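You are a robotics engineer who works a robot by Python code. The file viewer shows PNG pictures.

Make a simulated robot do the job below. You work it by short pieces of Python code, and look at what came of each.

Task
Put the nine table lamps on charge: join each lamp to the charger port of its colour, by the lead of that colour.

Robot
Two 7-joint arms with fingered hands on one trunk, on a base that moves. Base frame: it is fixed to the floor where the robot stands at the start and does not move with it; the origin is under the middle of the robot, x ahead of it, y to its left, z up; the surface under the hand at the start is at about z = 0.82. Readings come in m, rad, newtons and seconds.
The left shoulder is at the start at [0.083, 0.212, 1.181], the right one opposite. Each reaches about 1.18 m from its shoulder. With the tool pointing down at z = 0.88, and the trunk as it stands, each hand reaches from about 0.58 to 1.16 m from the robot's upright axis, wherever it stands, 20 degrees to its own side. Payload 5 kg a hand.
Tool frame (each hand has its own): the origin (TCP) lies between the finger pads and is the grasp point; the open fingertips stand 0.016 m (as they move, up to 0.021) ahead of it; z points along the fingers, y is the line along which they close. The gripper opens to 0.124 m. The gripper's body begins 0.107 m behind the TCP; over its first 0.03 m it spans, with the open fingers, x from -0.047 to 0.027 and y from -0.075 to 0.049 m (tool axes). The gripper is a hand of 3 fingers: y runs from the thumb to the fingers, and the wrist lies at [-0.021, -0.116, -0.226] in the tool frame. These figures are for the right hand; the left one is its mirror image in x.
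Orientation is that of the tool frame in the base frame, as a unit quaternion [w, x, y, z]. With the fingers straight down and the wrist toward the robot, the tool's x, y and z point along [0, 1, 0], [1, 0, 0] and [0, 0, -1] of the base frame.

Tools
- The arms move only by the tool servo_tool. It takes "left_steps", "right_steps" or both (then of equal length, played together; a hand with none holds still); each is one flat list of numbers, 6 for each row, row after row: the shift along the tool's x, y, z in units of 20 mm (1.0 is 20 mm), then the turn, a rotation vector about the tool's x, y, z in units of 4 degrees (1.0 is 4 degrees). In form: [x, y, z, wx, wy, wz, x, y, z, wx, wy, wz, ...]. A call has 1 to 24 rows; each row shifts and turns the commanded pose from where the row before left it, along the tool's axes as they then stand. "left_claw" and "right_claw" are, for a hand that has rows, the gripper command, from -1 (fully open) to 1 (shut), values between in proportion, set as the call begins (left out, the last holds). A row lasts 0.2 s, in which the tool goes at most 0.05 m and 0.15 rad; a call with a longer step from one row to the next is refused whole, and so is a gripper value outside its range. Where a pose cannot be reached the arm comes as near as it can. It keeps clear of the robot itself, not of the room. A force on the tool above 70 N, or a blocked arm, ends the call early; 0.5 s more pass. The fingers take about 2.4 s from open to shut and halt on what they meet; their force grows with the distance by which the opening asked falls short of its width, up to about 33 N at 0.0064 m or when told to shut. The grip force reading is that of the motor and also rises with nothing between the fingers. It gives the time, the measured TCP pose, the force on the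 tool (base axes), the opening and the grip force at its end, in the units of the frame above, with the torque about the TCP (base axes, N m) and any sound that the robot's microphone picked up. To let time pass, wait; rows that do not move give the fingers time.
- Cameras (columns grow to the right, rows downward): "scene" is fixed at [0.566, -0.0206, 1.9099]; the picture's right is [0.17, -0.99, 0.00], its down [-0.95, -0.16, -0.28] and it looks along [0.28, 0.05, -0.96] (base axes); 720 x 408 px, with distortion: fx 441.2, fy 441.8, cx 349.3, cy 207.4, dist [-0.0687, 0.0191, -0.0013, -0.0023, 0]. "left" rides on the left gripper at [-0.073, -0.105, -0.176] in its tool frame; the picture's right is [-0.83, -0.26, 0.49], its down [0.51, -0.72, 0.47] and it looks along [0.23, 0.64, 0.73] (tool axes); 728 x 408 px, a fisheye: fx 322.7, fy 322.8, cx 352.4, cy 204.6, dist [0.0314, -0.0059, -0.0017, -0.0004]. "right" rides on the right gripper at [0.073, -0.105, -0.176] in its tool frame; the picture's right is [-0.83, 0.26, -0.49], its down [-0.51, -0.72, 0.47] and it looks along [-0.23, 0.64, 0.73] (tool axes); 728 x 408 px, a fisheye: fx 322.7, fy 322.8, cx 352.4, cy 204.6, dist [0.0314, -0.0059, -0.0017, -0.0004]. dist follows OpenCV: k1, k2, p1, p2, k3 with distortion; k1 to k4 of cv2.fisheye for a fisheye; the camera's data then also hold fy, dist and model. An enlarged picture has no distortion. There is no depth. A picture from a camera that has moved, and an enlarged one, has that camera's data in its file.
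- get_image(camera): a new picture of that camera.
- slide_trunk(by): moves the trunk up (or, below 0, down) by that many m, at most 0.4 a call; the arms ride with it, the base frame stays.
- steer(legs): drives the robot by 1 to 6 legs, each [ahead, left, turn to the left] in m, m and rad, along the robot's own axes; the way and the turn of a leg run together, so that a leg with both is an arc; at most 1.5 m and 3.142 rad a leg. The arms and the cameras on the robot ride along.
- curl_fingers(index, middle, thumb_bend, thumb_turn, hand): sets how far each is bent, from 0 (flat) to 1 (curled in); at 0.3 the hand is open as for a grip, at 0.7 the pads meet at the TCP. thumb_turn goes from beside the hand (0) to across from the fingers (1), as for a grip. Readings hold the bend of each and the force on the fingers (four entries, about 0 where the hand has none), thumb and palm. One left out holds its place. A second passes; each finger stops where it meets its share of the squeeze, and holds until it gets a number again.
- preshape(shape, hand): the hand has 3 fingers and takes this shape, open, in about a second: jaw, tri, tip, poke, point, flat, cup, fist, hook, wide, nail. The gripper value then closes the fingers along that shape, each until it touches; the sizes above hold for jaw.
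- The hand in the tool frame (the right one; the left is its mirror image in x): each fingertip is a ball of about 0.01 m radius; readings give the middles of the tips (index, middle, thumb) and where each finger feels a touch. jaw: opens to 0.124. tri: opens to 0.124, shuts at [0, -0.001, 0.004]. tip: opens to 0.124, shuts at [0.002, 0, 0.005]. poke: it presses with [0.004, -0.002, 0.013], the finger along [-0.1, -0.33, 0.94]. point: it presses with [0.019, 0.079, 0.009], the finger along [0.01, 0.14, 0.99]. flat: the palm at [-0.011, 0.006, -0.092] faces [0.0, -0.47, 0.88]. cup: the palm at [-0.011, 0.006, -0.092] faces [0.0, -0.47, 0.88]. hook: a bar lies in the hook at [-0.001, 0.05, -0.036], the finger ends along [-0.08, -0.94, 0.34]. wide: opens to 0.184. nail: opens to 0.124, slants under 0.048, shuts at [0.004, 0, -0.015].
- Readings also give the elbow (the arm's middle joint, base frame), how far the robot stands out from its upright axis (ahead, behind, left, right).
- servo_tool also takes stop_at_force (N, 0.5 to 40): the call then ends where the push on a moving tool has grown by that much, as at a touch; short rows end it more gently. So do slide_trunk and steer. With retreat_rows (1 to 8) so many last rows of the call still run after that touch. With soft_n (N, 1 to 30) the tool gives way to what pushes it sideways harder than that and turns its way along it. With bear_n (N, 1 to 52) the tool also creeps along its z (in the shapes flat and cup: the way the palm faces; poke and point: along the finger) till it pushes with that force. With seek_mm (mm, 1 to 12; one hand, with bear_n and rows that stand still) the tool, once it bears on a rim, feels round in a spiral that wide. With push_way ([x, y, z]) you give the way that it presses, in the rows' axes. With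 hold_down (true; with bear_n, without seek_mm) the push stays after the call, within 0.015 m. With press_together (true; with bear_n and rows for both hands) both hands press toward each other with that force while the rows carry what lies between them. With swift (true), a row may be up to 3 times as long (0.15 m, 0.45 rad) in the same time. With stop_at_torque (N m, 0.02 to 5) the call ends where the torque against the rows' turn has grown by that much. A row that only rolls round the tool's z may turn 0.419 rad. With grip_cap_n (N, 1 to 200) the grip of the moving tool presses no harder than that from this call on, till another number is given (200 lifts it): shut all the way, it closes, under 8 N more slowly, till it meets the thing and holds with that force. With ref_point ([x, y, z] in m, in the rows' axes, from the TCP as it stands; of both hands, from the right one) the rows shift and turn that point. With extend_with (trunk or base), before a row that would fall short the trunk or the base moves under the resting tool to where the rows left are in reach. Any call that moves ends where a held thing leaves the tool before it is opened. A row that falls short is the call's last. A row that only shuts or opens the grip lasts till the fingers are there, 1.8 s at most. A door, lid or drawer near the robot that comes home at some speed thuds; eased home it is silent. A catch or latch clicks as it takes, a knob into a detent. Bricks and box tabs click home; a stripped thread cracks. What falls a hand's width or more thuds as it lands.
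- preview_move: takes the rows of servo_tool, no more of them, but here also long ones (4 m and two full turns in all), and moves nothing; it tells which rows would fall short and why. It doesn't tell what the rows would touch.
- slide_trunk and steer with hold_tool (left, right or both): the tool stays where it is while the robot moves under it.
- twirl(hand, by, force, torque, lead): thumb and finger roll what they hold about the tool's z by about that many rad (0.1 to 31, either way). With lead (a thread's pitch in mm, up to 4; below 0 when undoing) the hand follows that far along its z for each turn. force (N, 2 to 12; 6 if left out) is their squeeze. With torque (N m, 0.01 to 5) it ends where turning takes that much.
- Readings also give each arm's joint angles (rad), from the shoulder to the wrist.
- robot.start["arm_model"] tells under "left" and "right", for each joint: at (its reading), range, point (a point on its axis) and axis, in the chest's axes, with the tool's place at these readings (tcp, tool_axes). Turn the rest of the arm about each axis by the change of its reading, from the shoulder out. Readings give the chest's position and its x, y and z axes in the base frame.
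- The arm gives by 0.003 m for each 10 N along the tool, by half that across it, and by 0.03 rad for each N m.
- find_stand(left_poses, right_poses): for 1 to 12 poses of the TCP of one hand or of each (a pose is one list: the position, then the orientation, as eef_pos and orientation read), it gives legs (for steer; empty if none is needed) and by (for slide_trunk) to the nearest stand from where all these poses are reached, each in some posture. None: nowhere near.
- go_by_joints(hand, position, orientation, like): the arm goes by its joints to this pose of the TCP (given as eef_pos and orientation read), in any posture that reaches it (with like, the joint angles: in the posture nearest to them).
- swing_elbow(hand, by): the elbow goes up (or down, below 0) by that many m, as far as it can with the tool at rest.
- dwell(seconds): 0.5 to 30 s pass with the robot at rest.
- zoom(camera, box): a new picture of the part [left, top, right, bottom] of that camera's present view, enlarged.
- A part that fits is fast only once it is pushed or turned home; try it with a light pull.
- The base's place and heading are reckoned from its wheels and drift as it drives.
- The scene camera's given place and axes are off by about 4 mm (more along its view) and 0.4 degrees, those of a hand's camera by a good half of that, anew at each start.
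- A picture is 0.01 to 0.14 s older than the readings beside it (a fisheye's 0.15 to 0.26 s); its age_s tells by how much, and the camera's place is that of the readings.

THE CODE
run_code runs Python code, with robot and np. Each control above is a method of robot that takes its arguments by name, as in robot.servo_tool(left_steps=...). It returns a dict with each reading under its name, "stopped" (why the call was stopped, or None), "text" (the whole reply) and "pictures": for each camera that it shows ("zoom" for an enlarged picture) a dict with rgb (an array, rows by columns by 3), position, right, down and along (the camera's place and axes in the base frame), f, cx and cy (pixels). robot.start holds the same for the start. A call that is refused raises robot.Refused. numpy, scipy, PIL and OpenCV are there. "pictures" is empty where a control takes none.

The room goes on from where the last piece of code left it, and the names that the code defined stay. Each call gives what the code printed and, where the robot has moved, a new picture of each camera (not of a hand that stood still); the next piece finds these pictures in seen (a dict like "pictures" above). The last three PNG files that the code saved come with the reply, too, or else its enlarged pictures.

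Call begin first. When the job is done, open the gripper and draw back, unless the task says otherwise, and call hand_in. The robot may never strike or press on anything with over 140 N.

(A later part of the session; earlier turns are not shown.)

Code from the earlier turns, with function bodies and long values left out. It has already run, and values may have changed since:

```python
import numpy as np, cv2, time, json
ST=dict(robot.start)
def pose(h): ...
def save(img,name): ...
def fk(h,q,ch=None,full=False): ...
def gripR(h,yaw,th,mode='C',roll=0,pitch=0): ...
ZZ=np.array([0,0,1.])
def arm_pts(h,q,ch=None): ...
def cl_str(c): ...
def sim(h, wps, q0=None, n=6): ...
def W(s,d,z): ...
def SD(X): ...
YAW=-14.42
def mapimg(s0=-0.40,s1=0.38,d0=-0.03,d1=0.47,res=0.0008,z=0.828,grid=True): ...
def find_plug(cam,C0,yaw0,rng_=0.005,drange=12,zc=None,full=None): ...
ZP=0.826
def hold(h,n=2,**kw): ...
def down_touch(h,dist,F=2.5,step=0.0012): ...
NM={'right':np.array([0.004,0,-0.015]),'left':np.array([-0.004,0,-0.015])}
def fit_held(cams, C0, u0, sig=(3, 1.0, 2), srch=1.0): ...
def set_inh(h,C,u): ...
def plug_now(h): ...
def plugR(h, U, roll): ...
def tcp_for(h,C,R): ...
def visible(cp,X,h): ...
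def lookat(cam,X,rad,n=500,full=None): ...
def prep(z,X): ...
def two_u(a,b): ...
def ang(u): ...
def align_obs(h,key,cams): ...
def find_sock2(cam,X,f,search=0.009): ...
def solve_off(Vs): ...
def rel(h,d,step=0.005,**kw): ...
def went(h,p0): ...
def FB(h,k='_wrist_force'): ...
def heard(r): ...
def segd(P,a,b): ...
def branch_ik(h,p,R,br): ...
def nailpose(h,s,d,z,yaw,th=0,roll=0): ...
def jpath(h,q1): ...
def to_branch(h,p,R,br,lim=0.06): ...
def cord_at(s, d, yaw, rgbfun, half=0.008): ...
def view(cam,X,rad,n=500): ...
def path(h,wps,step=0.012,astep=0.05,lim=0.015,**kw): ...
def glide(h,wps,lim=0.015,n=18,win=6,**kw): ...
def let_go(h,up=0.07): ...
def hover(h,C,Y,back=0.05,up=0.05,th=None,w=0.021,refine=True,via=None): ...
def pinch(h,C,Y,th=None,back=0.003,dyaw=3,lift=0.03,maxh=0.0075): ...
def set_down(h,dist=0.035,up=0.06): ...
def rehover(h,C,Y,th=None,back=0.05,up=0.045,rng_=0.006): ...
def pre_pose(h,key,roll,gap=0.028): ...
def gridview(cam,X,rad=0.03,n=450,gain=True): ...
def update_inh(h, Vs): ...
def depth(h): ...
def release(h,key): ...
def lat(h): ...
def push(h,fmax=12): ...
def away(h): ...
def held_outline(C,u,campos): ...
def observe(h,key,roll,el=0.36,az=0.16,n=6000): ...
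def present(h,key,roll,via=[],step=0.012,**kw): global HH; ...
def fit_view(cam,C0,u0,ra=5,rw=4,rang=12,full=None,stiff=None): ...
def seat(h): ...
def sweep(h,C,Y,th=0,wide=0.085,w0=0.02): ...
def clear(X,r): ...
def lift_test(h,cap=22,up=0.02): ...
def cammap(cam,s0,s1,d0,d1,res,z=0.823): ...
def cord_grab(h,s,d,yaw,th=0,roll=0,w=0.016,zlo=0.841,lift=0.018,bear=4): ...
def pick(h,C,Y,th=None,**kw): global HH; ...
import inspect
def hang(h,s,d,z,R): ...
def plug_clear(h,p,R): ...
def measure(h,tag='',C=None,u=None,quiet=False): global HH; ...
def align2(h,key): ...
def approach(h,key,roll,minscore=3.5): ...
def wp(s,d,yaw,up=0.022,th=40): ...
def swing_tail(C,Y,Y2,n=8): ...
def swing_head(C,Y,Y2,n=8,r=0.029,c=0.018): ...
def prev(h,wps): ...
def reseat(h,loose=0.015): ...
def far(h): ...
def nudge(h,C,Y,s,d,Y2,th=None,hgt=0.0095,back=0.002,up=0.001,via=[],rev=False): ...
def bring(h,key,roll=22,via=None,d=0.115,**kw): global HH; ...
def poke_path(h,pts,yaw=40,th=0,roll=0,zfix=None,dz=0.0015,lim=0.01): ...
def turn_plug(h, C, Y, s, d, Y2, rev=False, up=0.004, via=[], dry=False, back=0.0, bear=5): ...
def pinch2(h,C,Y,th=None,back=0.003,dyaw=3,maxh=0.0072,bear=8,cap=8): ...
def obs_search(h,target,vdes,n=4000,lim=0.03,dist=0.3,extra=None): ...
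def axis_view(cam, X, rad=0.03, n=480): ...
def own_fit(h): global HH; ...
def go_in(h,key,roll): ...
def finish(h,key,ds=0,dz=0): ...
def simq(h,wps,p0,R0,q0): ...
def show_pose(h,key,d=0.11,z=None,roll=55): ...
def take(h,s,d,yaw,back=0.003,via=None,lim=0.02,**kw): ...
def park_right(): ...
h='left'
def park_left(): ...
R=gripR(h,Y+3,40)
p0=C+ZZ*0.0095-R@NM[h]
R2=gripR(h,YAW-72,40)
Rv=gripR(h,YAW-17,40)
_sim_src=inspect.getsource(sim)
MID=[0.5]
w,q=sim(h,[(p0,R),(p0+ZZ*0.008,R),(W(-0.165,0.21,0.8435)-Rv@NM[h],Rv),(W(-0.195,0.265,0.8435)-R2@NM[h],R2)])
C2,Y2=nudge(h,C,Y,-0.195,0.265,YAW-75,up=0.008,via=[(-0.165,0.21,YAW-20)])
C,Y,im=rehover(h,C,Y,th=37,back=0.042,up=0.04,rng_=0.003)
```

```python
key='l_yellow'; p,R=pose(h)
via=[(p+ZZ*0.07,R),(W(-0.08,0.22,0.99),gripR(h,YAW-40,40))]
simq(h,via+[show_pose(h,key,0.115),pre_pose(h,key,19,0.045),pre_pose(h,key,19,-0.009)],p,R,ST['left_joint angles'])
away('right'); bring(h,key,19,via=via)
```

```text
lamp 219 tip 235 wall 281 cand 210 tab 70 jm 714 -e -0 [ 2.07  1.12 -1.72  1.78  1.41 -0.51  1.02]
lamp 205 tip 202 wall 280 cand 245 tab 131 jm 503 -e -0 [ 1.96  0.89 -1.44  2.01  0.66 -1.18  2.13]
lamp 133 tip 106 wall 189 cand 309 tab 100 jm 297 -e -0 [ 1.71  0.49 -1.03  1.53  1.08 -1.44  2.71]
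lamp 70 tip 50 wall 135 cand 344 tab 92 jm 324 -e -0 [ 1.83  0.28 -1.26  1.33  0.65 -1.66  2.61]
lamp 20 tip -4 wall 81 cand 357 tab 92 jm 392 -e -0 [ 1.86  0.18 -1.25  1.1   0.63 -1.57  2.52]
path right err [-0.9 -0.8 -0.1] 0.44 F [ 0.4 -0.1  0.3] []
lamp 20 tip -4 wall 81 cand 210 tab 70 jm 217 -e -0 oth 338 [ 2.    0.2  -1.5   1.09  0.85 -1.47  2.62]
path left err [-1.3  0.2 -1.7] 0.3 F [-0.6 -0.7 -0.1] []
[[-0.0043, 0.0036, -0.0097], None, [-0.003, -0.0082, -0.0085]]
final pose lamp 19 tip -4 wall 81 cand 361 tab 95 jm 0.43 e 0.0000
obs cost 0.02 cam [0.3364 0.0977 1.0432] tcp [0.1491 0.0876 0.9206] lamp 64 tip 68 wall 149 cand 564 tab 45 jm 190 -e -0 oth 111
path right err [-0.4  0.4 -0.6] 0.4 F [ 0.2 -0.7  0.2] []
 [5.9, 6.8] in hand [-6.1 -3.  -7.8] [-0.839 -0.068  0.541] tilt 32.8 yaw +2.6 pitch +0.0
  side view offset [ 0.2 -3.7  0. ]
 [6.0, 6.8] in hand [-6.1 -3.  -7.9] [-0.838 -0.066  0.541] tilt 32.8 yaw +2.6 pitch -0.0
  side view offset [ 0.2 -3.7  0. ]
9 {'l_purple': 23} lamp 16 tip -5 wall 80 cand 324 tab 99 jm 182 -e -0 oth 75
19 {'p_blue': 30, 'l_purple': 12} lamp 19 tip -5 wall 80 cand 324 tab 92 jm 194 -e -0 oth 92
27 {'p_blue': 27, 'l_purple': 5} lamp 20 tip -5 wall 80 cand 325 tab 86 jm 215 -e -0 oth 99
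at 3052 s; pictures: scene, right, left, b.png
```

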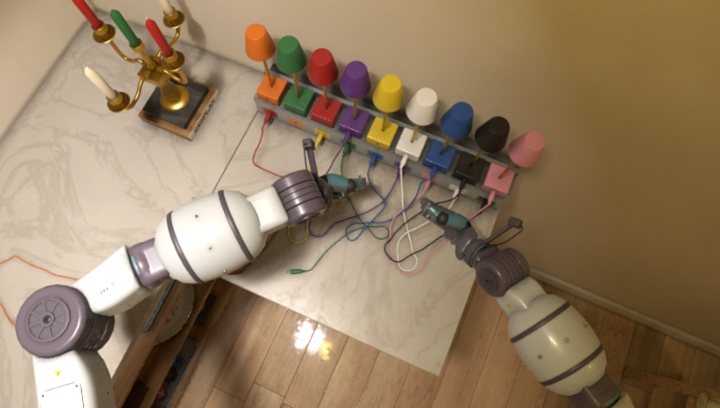

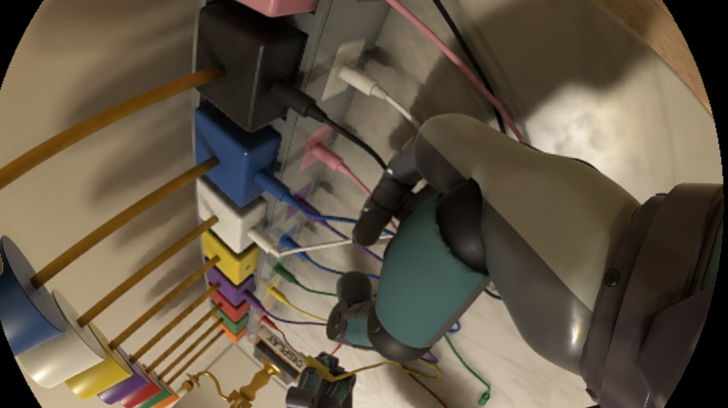

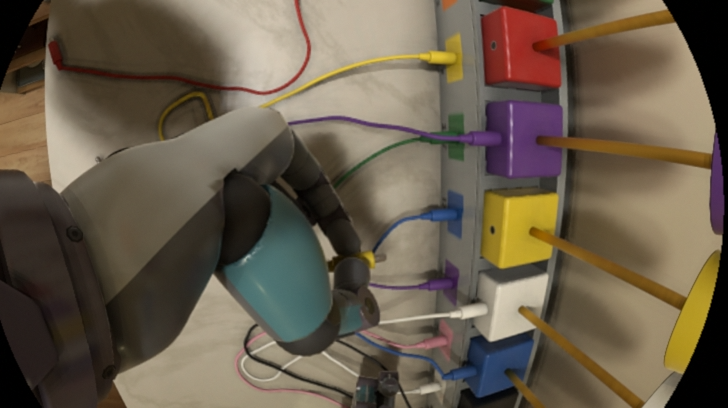

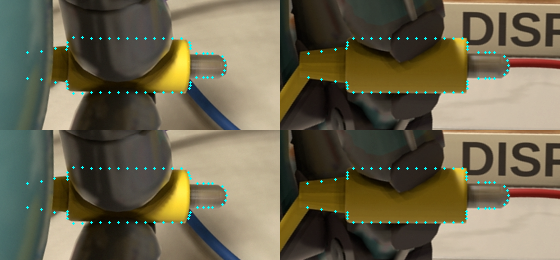

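```python
h='left'; key='l_yellow'
print(hold(h,2).get(h+'_touch'))
go_in(h,key,19)
print(hold(h,2).get(h+'_touch'))
```

```text
[[-0.0039, 0.0033, -0.0104], None, [-0.0029, -0.0077, -0.0076]]
path left err [ 0.2 -0.7 -1. ] 0.57 F [ 0.  -0.1  0.3] []
lamp 19 tip -5 wall 80 cand 356 tab 91 jm 257 -e -0 oth 92 {'p_blue': 30, 'l_purple': 12}
  left score 5.40 x [ 0.4 -0.  -0.4] sock 0.94 [ 2.4 -0.   3.1] wn [ 0.98 -0.21] e 2.0
  right score 7.00 x [ 2.  -0.4 -0.1] sock 0.97 [-0.5 -0.  -2.4] wn [ 0.36 -0.93] e 1.4
 off [ 1.8 -0.  -0.8] gaps [22.1 22.8] lsq [ 1.8 22.5 -0.8]
 left over [ 0.4 -0.  -0.7] gap -0.2
[[-0.0036, 0.0027, -0.0101], None, [-0.0032, -0.0084, -0.0082]]
at 3066 s; pictures: scene, left, b.png, c.png
```

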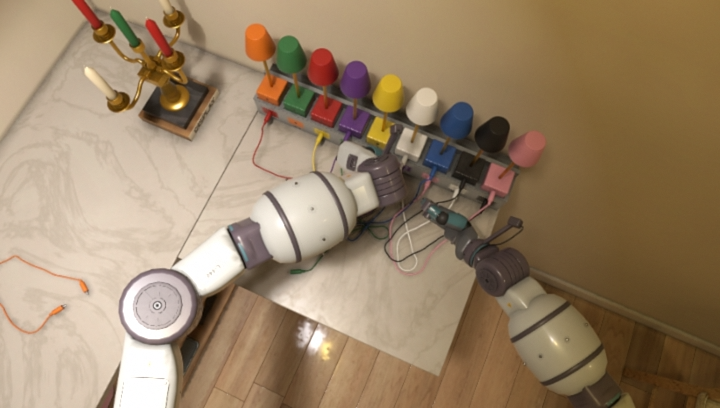

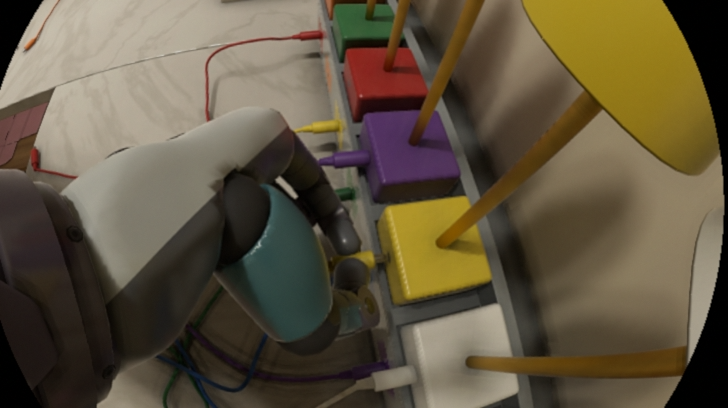

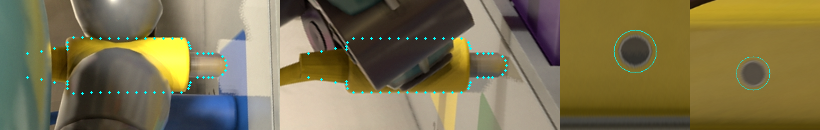

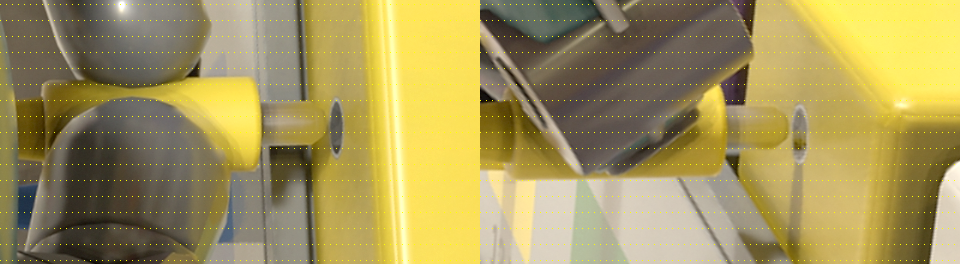

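```python
import inspect
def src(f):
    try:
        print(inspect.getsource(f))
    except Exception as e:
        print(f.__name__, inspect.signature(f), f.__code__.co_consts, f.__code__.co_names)
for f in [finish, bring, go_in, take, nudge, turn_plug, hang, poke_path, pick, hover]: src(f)
```

```text
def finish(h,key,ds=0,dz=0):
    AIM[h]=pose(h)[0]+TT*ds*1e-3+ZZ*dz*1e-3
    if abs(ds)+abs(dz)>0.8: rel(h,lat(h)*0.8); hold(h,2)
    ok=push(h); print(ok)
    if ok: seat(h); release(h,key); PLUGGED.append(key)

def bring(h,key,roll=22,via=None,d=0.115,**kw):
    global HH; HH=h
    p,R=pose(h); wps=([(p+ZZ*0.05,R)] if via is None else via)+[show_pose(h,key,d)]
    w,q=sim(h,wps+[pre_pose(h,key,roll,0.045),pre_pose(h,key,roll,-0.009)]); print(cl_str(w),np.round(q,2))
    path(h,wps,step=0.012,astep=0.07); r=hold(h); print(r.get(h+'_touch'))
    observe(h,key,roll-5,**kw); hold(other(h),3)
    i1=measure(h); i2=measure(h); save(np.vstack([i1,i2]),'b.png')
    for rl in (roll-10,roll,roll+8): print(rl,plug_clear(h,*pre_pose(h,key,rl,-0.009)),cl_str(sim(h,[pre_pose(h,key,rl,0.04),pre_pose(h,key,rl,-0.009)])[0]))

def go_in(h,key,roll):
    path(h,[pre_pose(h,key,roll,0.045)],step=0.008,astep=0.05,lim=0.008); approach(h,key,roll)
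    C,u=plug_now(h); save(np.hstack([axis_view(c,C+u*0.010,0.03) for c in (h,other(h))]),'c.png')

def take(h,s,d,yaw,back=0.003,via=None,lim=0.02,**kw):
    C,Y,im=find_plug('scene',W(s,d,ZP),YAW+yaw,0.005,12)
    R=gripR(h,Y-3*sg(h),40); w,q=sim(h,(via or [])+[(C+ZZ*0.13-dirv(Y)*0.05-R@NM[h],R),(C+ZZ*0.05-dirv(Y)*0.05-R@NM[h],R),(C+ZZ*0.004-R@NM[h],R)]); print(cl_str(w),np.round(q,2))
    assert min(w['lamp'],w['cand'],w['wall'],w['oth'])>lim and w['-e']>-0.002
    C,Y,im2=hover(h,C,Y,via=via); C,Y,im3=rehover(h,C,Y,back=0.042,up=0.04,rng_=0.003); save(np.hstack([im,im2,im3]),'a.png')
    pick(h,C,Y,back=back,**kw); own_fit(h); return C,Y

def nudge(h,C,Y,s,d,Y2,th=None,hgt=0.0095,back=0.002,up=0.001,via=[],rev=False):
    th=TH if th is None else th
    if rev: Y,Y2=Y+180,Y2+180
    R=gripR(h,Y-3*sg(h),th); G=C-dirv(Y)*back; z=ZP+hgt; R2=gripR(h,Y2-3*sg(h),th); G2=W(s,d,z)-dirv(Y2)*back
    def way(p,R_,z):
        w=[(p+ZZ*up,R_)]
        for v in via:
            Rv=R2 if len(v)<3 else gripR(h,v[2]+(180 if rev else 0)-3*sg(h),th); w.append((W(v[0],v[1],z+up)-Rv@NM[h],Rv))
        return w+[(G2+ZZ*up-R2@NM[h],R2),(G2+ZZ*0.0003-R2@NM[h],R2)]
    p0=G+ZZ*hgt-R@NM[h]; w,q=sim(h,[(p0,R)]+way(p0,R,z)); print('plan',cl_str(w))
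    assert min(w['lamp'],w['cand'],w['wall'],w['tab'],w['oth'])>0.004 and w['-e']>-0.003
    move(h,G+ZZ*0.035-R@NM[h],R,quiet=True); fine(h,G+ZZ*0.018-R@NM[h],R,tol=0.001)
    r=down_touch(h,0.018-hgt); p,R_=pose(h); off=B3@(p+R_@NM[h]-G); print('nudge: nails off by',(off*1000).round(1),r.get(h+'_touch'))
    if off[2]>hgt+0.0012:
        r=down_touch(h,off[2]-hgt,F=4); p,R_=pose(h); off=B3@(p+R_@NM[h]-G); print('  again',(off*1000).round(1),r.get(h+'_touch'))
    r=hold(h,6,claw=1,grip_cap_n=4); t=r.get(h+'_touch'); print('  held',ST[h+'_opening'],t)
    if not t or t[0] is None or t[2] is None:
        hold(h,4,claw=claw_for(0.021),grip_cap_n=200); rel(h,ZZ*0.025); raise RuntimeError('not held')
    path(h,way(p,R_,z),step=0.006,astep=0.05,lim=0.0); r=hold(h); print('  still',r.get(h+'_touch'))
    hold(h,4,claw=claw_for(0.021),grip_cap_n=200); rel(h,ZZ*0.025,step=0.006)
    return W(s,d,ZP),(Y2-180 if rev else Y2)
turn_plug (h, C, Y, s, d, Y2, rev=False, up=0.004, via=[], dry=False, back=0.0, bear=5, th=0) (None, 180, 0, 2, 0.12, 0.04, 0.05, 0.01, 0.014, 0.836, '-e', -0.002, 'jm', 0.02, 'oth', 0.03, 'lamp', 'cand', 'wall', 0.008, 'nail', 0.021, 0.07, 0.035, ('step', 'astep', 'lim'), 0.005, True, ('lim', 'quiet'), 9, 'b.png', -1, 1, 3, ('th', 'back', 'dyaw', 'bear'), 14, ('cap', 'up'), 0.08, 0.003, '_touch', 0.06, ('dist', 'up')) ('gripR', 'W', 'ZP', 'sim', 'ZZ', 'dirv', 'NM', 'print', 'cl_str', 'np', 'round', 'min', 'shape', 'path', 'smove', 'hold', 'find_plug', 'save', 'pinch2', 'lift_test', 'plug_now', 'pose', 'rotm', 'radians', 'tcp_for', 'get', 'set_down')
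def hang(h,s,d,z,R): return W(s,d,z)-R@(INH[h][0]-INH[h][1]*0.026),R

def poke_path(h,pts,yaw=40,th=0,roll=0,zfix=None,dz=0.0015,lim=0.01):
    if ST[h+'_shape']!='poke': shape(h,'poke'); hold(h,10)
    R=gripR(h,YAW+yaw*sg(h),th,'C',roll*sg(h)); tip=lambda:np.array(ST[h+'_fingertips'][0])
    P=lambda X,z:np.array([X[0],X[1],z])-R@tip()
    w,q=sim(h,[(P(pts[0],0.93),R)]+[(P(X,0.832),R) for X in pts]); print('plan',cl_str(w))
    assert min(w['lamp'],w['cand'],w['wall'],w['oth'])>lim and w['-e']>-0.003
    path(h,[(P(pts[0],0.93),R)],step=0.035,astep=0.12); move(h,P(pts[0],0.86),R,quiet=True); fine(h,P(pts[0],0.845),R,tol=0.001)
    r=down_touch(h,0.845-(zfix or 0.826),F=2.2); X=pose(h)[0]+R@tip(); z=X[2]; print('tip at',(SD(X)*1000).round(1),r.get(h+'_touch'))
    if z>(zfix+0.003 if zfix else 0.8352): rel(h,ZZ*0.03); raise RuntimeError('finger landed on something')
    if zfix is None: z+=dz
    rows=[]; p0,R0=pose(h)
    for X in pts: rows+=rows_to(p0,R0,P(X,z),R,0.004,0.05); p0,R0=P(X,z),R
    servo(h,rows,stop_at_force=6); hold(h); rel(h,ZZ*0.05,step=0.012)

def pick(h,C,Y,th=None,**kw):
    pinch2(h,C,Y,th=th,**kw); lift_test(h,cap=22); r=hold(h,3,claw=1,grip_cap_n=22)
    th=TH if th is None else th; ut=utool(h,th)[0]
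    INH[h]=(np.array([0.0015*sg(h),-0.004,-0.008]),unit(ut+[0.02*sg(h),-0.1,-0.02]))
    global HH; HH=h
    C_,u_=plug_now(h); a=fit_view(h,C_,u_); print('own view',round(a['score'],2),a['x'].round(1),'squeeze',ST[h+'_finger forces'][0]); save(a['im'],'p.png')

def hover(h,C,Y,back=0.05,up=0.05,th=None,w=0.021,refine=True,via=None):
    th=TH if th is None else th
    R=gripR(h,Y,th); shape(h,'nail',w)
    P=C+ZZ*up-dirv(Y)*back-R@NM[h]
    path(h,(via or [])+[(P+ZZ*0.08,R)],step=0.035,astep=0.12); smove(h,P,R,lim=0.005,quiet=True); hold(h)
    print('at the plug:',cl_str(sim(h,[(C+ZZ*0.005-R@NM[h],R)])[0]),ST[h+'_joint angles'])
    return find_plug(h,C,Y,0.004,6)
at 3066 s; pictures: none, as the robot has not moved
```

```python
finish(h,key,0.3,-0.9)
```

```text
0.6:(0,0,-0) 1.8:(1,-1,0) 4.1:(-0,-2,-0) 6.6:(0,-2,-0) 8.0:(-1,-5,-2) 8.8:(0,-5,0) 11.1:(-0,-8,-1) 13.3:(-0,-6,1) 13.7:(0,-8,1) ['heard: snap'] against aim [ 1.7  0.  -0.2]
True
seated: +3.1 mm [  1.  -12.3   0.2]
released []
at 3096 s; pictures: scene, left, d.png
```

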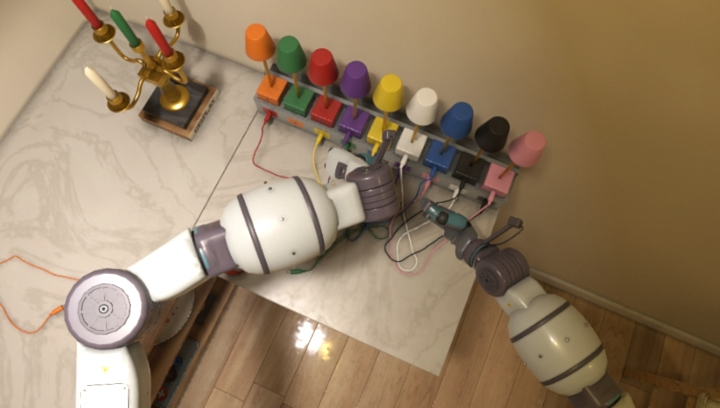

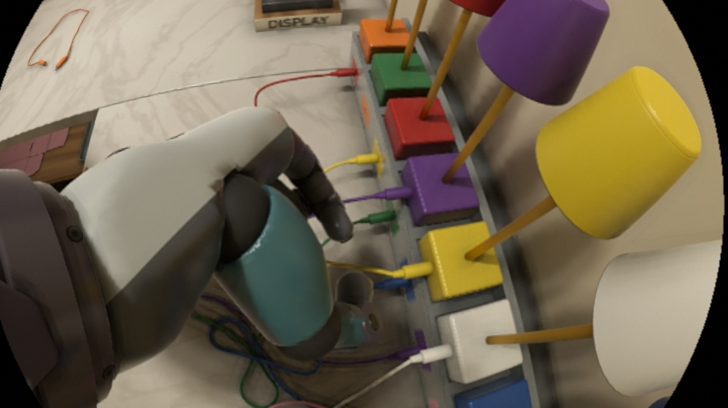

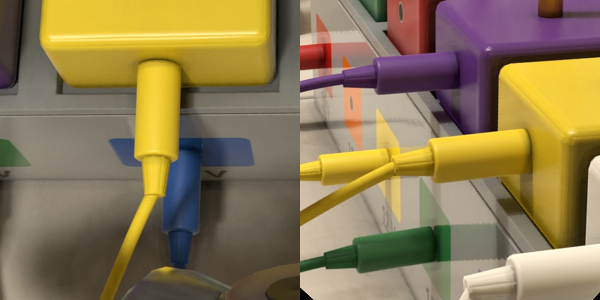

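```python
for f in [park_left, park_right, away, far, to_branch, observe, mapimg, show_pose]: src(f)
park_left(); park_right()
save(mapimg(-0.85,0.35,-0.08,0.80,0.001),'m.png')
```

```text
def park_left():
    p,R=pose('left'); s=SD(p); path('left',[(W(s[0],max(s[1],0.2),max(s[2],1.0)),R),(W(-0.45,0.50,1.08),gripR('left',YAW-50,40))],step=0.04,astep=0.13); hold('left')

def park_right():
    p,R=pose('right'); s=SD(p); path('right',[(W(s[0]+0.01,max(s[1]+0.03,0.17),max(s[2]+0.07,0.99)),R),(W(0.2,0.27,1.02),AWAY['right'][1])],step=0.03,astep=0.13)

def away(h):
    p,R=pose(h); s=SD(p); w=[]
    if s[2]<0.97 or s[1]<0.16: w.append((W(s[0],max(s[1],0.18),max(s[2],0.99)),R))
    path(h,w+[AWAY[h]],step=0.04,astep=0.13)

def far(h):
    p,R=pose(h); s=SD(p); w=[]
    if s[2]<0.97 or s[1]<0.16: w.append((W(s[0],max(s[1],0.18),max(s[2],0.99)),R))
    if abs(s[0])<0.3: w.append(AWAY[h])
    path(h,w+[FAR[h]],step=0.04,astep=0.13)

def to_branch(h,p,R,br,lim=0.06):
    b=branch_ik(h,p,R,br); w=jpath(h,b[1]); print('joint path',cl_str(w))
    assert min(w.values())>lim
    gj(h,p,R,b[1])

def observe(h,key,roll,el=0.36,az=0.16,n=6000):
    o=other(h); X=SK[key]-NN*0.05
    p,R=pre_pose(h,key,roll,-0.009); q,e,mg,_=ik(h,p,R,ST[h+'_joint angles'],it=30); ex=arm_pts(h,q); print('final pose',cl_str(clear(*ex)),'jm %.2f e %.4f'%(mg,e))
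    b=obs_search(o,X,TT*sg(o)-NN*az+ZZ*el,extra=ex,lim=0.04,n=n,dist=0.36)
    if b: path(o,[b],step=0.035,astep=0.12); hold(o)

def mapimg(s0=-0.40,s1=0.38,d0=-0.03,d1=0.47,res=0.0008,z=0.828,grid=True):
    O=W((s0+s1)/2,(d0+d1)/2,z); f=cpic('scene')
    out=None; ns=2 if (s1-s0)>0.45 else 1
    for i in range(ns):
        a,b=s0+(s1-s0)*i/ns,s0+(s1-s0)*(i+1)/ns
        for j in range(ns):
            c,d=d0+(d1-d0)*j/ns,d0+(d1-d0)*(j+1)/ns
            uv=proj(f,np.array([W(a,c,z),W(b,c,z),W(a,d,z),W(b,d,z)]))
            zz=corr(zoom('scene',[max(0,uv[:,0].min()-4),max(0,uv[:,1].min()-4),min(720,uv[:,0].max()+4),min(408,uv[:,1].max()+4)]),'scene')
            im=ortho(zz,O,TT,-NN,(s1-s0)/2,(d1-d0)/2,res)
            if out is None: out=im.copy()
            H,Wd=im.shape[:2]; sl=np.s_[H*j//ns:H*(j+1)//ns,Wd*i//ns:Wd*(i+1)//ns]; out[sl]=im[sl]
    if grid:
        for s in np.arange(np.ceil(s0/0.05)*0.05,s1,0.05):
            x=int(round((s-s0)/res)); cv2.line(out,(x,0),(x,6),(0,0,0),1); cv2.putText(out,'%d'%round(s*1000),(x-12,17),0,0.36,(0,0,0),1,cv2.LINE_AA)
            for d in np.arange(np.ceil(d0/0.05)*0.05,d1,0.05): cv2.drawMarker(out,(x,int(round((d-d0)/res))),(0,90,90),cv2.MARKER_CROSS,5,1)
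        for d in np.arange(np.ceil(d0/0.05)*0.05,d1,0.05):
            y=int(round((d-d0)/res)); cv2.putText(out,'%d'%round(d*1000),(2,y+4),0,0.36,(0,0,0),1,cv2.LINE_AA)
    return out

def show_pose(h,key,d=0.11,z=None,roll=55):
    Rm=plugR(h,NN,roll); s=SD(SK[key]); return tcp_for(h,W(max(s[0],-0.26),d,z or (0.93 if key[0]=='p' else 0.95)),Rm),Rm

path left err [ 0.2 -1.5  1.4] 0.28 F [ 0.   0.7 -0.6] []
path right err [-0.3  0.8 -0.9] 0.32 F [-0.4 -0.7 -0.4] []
at 3103 s; pictures: scene, right, left, m.png
```

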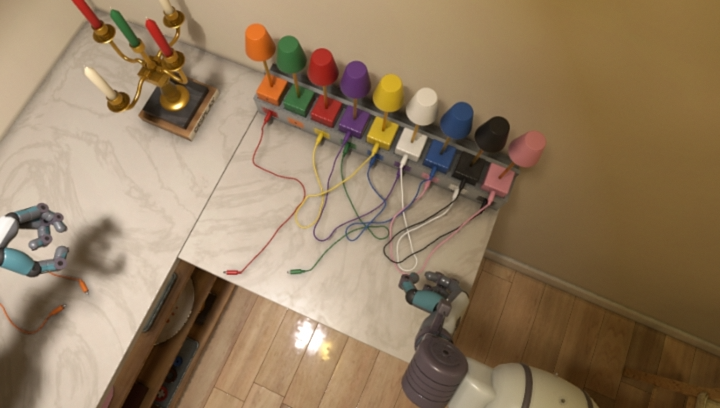

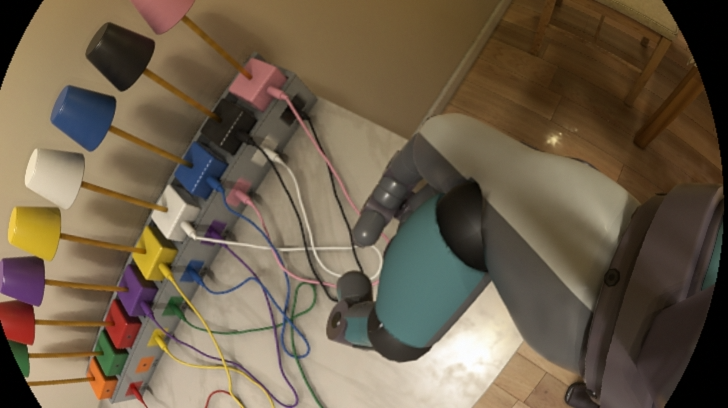

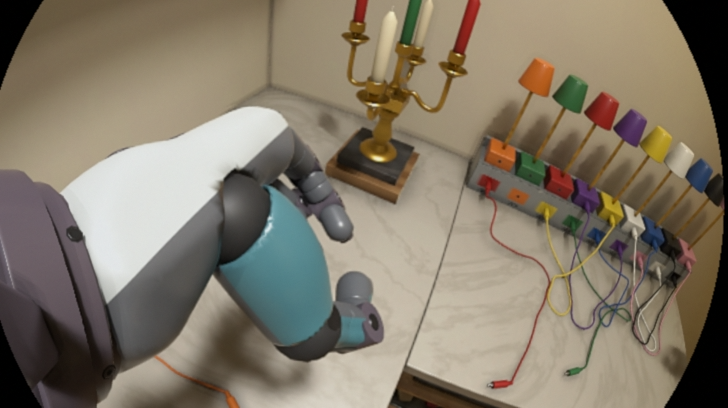

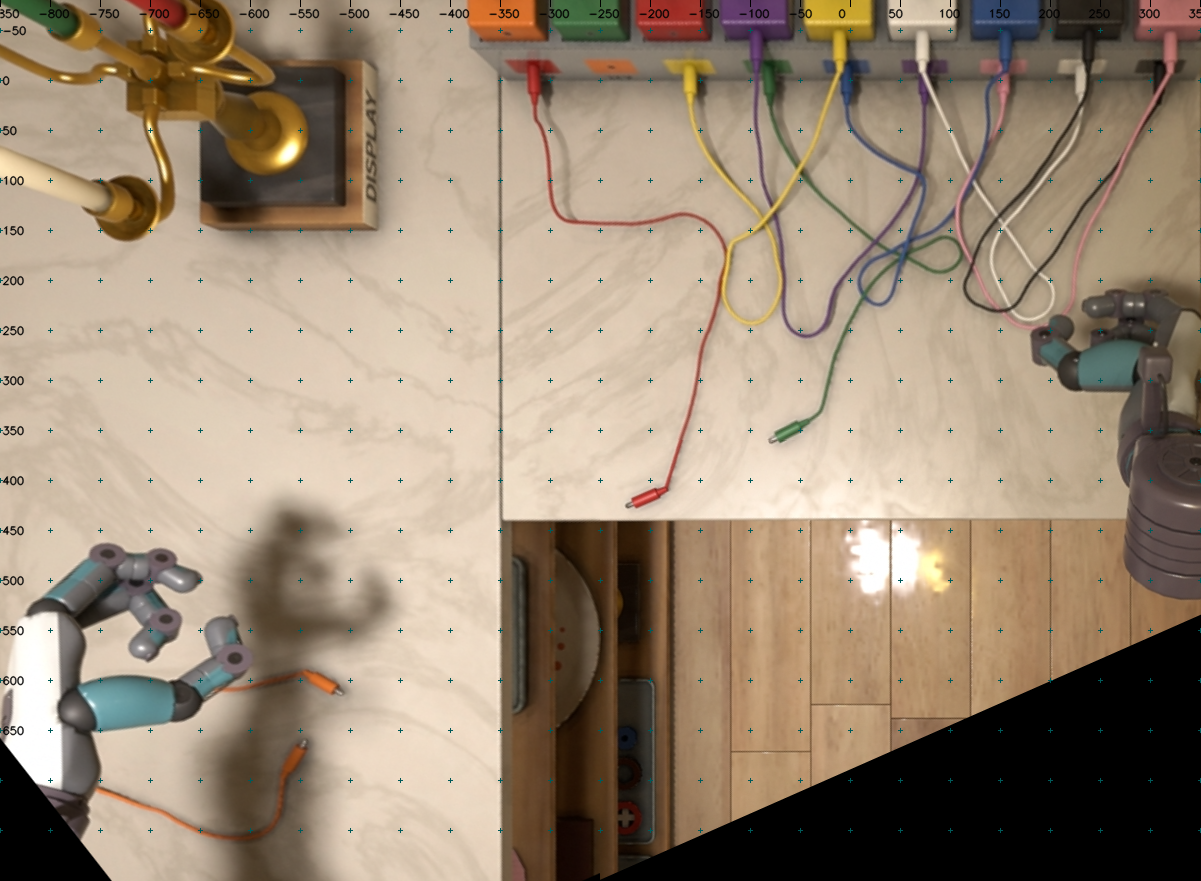

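```python
C,Y,im=find_plug('scene',W(-0.207,0.417,ZP),YAW+112,0.005,12); save(im,'a.png'); print(SD(C),Y-YAW)
for hh,rev,th in [('left',True,0),('left',True,20),('left',True,40),('right',False,0),('right',False,40)]:
    for Y2 in (30,10):
        try:
            print(hh,rev,th,Y2,end=' '); turn_plug(hh,C,Y,-0.26,0.32,YAW+Y2,rev=rev,th=th,dry=True)
        except Exception as e: print('ERR',repr(e))
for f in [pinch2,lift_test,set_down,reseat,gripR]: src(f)
```

```text
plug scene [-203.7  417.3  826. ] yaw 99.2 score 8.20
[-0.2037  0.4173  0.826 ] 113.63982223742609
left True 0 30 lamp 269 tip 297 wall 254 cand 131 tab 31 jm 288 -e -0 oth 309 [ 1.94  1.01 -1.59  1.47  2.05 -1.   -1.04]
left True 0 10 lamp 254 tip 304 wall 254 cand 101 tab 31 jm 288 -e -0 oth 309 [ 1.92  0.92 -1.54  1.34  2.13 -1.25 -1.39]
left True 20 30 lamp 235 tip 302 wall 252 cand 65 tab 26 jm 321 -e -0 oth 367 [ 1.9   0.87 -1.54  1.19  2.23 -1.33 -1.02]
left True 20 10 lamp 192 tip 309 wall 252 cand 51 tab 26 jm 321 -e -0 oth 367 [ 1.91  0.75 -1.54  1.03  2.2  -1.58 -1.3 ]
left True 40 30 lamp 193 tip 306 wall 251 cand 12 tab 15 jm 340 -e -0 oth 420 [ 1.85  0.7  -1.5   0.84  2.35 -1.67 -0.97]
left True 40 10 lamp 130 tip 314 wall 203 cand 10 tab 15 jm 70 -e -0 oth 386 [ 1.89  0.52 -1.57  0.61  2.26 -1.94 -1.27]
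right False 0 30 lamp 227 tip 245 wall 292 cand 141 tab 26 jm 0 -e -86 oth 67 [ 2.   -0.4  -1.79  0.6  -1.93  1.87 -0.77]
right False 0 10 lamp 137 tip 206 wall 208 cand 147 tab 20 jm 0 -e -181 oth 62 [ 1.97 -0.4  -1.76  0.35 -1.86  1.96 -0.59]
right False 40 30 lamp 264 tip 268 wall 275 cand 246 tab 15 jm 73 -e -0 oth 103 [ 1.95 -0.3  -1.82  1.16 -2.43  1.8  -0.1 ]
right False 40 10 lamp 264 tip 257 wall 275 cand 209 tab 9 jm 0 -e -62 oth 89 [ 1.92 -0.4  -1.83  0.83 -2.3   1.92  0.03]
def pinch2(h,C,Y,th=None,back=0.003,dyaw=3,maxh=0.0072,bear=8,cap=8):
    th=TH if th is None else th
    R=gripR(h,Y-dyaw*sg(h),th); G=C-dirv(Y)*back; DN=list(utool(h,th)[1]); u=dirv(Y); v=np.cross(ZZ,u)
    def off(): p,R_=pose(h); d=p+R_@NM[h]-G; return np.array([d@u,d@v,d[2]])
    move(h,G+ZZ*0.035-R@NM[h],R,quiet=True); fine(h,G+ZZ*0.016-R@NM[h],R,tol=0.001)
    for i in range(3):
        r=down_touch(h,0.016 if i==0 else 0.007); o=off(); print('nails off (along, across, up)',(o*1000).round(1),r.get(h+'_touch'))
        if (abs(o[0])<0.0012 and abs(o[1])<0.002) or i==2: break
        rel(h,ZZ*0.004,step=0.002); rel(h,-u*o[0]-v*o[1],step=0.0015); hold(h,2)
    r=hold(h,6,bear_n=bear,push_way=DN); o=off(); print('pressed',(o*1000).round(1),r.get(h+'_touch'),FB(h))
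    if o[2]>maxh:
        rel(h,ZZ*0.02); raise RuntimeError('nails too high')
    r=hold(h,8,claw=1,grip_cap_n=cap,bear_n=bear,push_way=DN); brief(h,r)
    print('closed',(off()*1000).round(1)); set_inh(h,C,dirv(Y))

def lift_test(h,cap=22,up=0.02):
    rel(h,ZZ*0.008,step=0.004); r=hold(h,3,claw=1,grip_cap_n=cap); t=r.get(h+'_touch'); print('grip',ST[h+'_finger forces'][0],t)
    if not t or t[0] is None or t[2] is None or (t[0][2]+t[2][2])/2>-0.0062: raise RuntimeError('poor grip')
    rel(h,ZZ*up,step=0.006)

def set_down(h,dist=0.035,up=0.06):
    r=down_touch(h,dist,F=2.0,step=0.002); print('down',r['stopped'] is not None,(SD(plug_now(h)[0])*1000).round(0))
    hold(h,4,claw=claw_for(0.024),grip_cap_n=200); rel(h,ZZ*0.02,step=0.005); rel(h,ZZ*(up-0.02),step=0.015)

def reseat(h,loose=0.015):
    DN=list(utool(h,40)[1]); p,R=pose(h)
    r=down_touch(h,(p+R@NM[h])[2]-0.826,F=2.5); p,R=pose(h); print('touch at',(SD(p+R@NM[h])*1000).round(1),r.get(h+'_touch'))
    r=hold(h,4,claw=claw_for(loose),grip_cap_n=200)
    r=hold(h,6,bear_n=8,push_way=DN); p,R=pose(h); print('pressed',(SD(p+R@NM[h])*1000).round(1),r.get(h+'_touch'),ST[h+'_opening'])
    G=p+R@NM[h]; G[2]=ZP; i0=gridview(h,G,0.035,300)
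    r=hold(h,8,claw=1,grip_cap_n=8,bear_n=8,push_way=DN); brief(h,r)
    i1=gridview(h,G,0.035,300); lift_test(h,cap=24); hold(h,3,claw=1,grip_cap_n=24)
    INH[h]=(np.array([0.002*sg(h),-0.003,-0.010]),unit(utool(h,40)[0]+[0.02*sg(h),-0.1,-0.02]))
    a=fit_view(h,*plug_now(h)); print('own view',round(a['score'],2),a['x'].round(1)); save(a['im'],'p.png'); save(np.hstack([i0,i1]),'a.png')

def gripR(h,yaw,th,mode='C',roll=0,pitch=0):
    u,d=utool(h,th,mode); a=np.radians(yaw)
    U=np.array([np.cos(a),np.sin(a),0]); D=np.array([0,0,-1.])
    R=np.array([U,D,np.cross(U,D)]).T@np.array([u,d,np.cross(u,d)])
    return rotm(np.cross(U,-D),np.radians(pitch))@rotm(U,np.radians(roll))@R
at 3103 s; pictures: a.png
```

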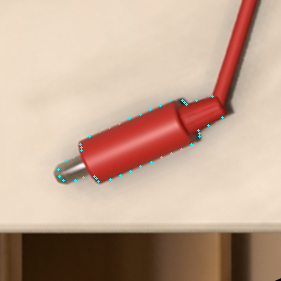

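```python
h='left'; HH=h
turn_plug(h,C,Y,-0.265,0.325,YAW+8,rev=True,th=0)
park_left()
save(mapimg(-0.60,0.15,-0.05,0.46,0.0008),'m.png')
```

```text
lamp 256 tip 309 wall 254 cand 98 tab 31 jm 288 -e -0 oth 309 [ 1.92  0.93 -1.54  1.33  2.13 -1.27 -1.43]
path left err [0.9 3.1 0.1] 0.38 F [ 0.4  0.4 -0.3] []
plug left [-201.1  416.2  826. ] yaw 99.9 score 7.71
STOPPED stopped in row 14 (left hand): the force on the tool changed by as much as was asked; the commanded pose now lies on the row's line, as far along as the tool got
nails off (along, across, up) [-1.2  1.2  4. ] [[-0.0105, 0.0142, -0.0049], None, None]
pressed [-1.   1.4  3.8] [[-0.0095, 0.0152, -0.0062], None, None] [-0.2  0.1  4.5]
l t 3120.9 SD [-206.7  416.7  813.2] F [2.1, 0.2, 5.3] open 0.0075 grip 7.9 ff [10.0, 0.1, 0.0, 0.0, 5.8, 0.0]
   tips [-0.0062, 0.012, -0.0163] [-0.0025, -0.0138, -0.0175] touch [[-0.0071, 0.0078, -0.0101], None, [-0.0038, -0.0058, -0.0137]] stopped None
closed [-1.4  2.   2.2]
grip 11.4 [[-0.0036, 0.0039, -0.0111], None, [-0.0036, -0.0066, -0.0141]]
path left err [ 0.6 -0.3  2.7] 0.69 F [-0.  -1.   0.5] []
[[-0.0032, 0.0032, -0.0112], None, [-0.0034, -0.006, -0.0136]]
STOPPED stopped in row 7 (left hand): the force on the tool changed by as much as was asked; the commanded pose now lies on the row's line, as far along as the tool got
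down True [-265.  325.  828.]
path left err [1.7 0.4 0.3] 0.2 F [ 0.5  0.4 -0.2] []
at 3140 s; pictures: scene, b.png, m.png
```

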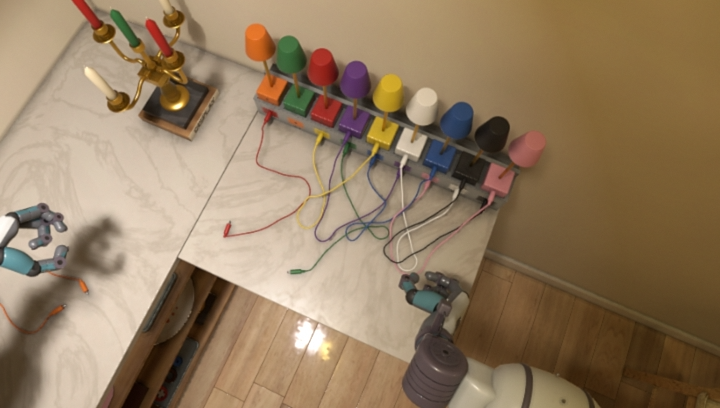

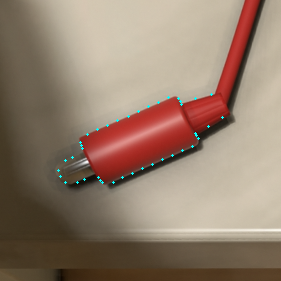

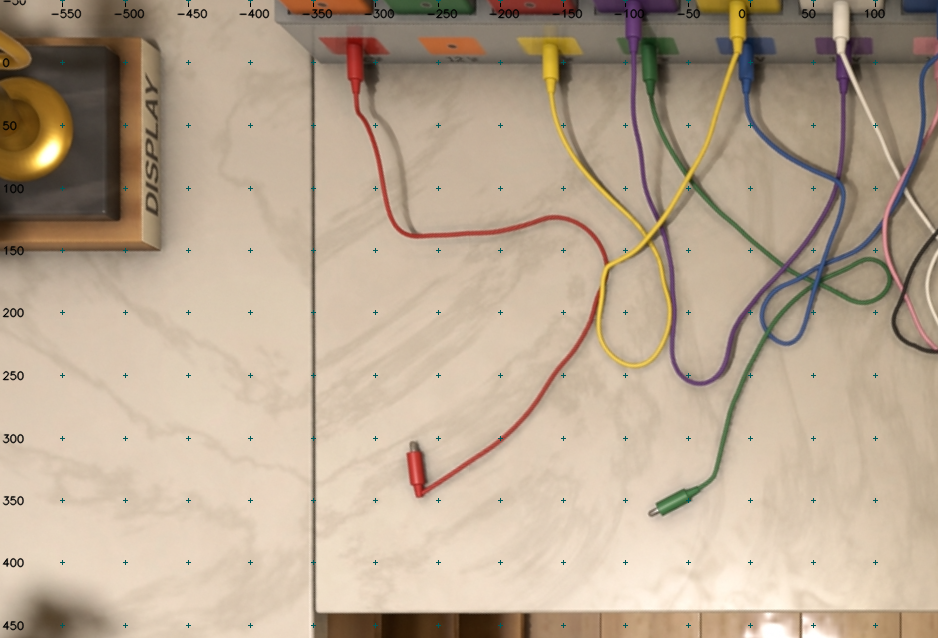

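```python
h='left'; HH=h
C,Y=take(h,-0.267,0.322,5,back=0.002)
```

```text
plug scene [-268.   324.5  826. ] yaw -8.0 score 8.09
lamp 323 tip 304 wall 269 cand 236 tab 9 jm 168 -e -0 oth 267 [ 1.7   0.96 -1.49  2.01  0.36 -1.69  2.79]
path left err [-0.1  1.1 -2.1] 0.22 F [-0.8  0.1  0.2] []
at the plug: lamp 325 tip 305 wall 329 cand 236 tab 10 jm 131 -e -0 oth 293 [1.995, 1.061, -1.81, 2.166, 0.466, -1.644, 2.902]
plug left [-266.3  323.5  826. ] yaw -8.0 score 8.00
plug left [-265.9  323.2  826. ] yaw -7.8 score 7.71
STOPPED stopped in row 11 (left hand): the force on the tool changed by as much as was asked; the commanded pose now lies on the row's line, as far along as the tool got
nails off (along, across, up) [-1.9  0.2  5.5] None
STOPPED stopped in row 5 (left hand): the force on the tool changed by as much as was asked; the commanded pose now lies on the row's line, as far along as the tool got
nails off (along, across, up) [0.4 0.2 5.7] None
pressed [1.  0.8 4.4] [None, None, [0.003, -0.022, -0.0072]] [-1.6 -0.6  7.5]
l t 3163.7 SD [-265.4  317.4  814.9] F [-2.2, -2.8, 8.1] open 0.0056 grip 7.8 ff [7.0, 0.1, 0.1, 0.1, 12.5, 0.1]
   tips [-0.0065, 0.0099, -0.0148] [-0.0048, -0.0175, -0.0165] touch [[-0.0044, 0.0036, -0.0154], None, [-0.0023, -0.0142, -0.0113]] stopped None
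closed [ 1.1 -1.5  3. ]
grip 9.1 [[-0.0054, 0.0035, -0.0142], None, [-0.0043, -0.0086, -0.0141]]
own view 5.81 [-2.6 -4.8  0.4] squeeze 9.3
at 3167 s; pictures: scene, left, a.png, p.png
```

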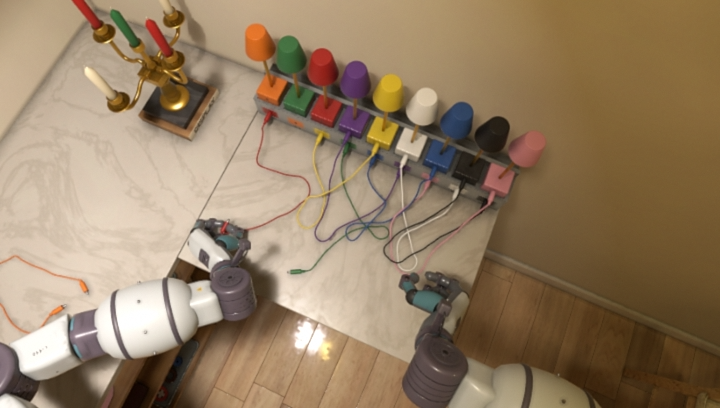

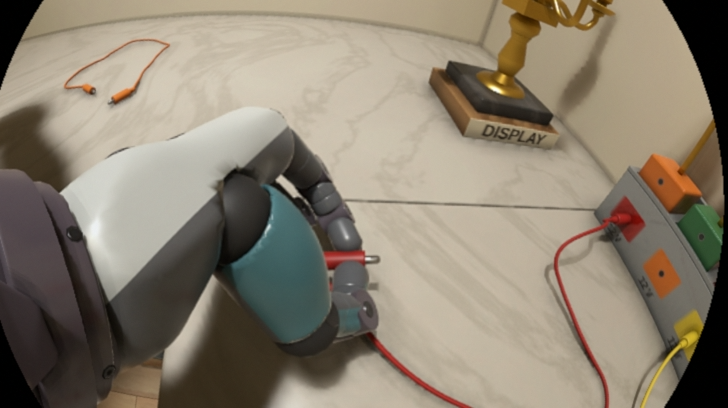

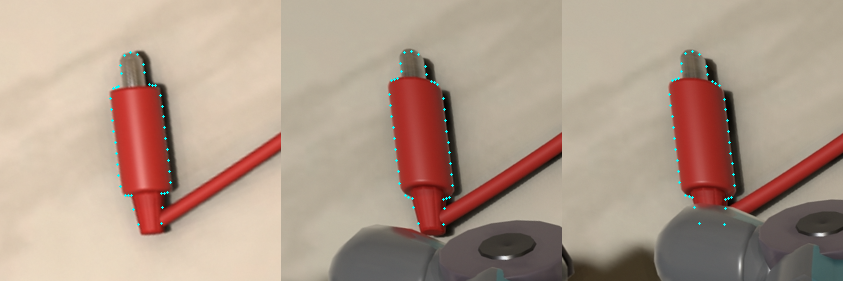

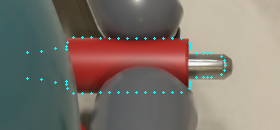

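```python
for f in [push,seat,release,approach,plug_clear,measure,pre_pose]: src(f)
key='l_red'
bring(h,key,24)
```

```text
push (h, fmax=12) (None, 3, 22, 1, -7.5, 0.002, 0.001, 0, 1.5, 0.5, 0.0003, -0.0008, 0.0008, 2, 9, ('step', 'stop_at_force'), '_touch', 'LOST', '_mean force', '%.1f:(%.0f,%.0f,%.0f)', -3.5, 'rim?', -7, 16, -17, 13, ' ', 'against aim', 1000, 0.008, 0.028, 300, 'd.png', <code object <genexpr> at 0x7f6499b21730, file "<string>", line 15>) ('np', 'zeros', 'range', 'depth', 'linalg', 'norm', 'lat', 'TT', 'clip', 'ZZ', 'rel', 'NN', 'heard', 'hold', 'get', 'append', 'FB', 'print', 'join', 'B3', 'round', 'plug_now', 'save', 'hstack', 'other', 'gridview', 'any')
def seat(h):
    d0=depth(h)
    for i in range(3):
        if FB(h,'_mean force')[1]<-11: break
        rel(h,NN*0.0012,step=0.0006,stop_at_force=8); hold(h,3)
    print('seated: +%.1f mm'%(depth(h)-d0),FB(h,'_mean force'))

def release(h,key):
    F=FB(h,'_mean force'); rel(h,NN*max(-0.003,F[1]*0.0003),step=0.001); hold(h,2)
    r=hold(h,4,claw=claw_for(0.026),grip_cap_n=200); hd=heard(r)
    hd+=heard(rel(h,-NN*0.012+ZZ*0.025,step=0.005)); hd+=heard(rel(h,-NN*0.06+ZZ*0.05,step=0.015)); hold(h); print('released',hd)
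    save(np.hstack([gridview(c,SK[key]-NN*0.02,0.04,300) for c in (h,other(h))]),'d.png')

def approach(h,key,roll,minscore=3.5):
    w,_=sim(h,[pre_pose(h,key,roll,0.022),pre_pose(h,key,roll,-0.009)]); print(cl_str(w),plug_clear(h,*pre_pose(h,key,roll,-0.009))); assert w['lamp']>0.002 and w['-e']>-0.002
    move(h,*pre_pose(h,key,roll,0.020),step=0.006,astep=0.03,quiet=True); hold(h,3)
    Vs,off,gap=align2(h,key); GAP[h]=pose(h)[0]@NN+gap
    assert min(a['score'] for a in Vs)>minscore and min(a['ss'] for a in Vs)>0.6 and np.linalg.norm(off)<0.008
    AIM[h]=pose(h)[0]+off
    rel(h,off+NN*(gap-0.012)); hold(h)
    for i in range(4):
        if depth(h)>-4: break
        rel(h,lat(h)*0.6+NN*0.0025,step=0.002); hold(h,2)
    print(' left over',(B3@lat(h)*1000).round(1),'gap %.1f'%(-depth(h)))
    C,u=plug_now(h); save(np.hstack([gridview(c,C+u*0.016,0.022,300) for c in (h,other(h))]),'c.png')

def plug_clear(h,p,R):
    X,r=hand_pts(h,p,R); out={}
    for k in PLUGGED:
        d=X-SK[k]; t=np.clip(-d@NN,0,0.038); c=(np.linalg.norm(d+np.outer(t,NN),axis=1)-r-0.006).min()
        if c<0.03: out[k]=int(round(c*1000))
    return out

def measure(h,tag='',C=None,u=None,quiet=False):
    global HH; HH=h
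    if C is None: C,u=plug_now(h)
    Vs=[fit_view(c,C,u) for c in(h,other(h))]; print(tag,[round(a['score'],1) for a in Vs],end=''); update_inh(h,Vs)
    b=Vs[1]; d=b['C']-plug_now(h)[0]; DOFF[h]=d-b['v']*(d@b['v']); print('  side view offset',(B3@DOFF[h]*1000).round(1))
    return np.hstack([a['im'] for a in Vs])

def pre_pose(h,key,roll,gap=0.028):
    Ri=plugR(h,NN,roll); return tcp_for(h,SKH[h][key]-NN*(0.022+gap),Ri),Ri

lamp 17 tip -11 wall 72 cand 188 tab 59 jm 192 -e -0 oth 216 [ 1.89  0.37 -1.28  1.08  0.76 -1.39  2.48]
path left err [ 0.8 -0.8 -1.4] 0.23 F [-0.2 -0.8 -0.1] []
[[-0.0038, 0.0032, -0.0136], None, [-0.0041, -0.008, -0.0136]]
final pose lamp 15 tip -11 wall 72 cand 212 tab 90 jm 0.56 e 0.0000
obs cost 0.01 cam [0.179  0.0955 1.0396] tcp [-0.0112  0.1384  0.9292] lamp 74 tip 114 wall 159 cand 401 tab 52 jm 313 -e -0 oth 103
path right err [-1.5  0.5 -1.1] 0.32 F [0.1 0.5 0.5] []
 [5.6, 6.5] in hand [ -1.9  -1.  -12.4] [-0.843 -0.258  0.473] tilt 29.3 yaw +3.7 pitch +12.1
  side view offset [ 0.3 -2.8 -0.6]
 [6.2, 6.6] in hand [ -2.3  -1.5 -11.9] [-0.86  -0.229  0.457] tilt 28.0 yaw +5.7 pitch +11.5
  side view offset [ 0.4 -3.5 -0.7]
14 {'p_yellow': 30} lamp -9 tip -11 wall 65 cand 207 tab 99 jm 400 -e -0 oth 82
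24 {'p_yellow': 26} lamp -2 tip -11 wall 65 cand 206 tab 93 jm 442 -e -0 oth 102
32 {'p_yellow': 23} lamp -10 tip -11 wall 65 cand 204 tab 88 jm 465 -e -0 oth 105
at 3179 s; pictures: scene, right, left, b.png
```

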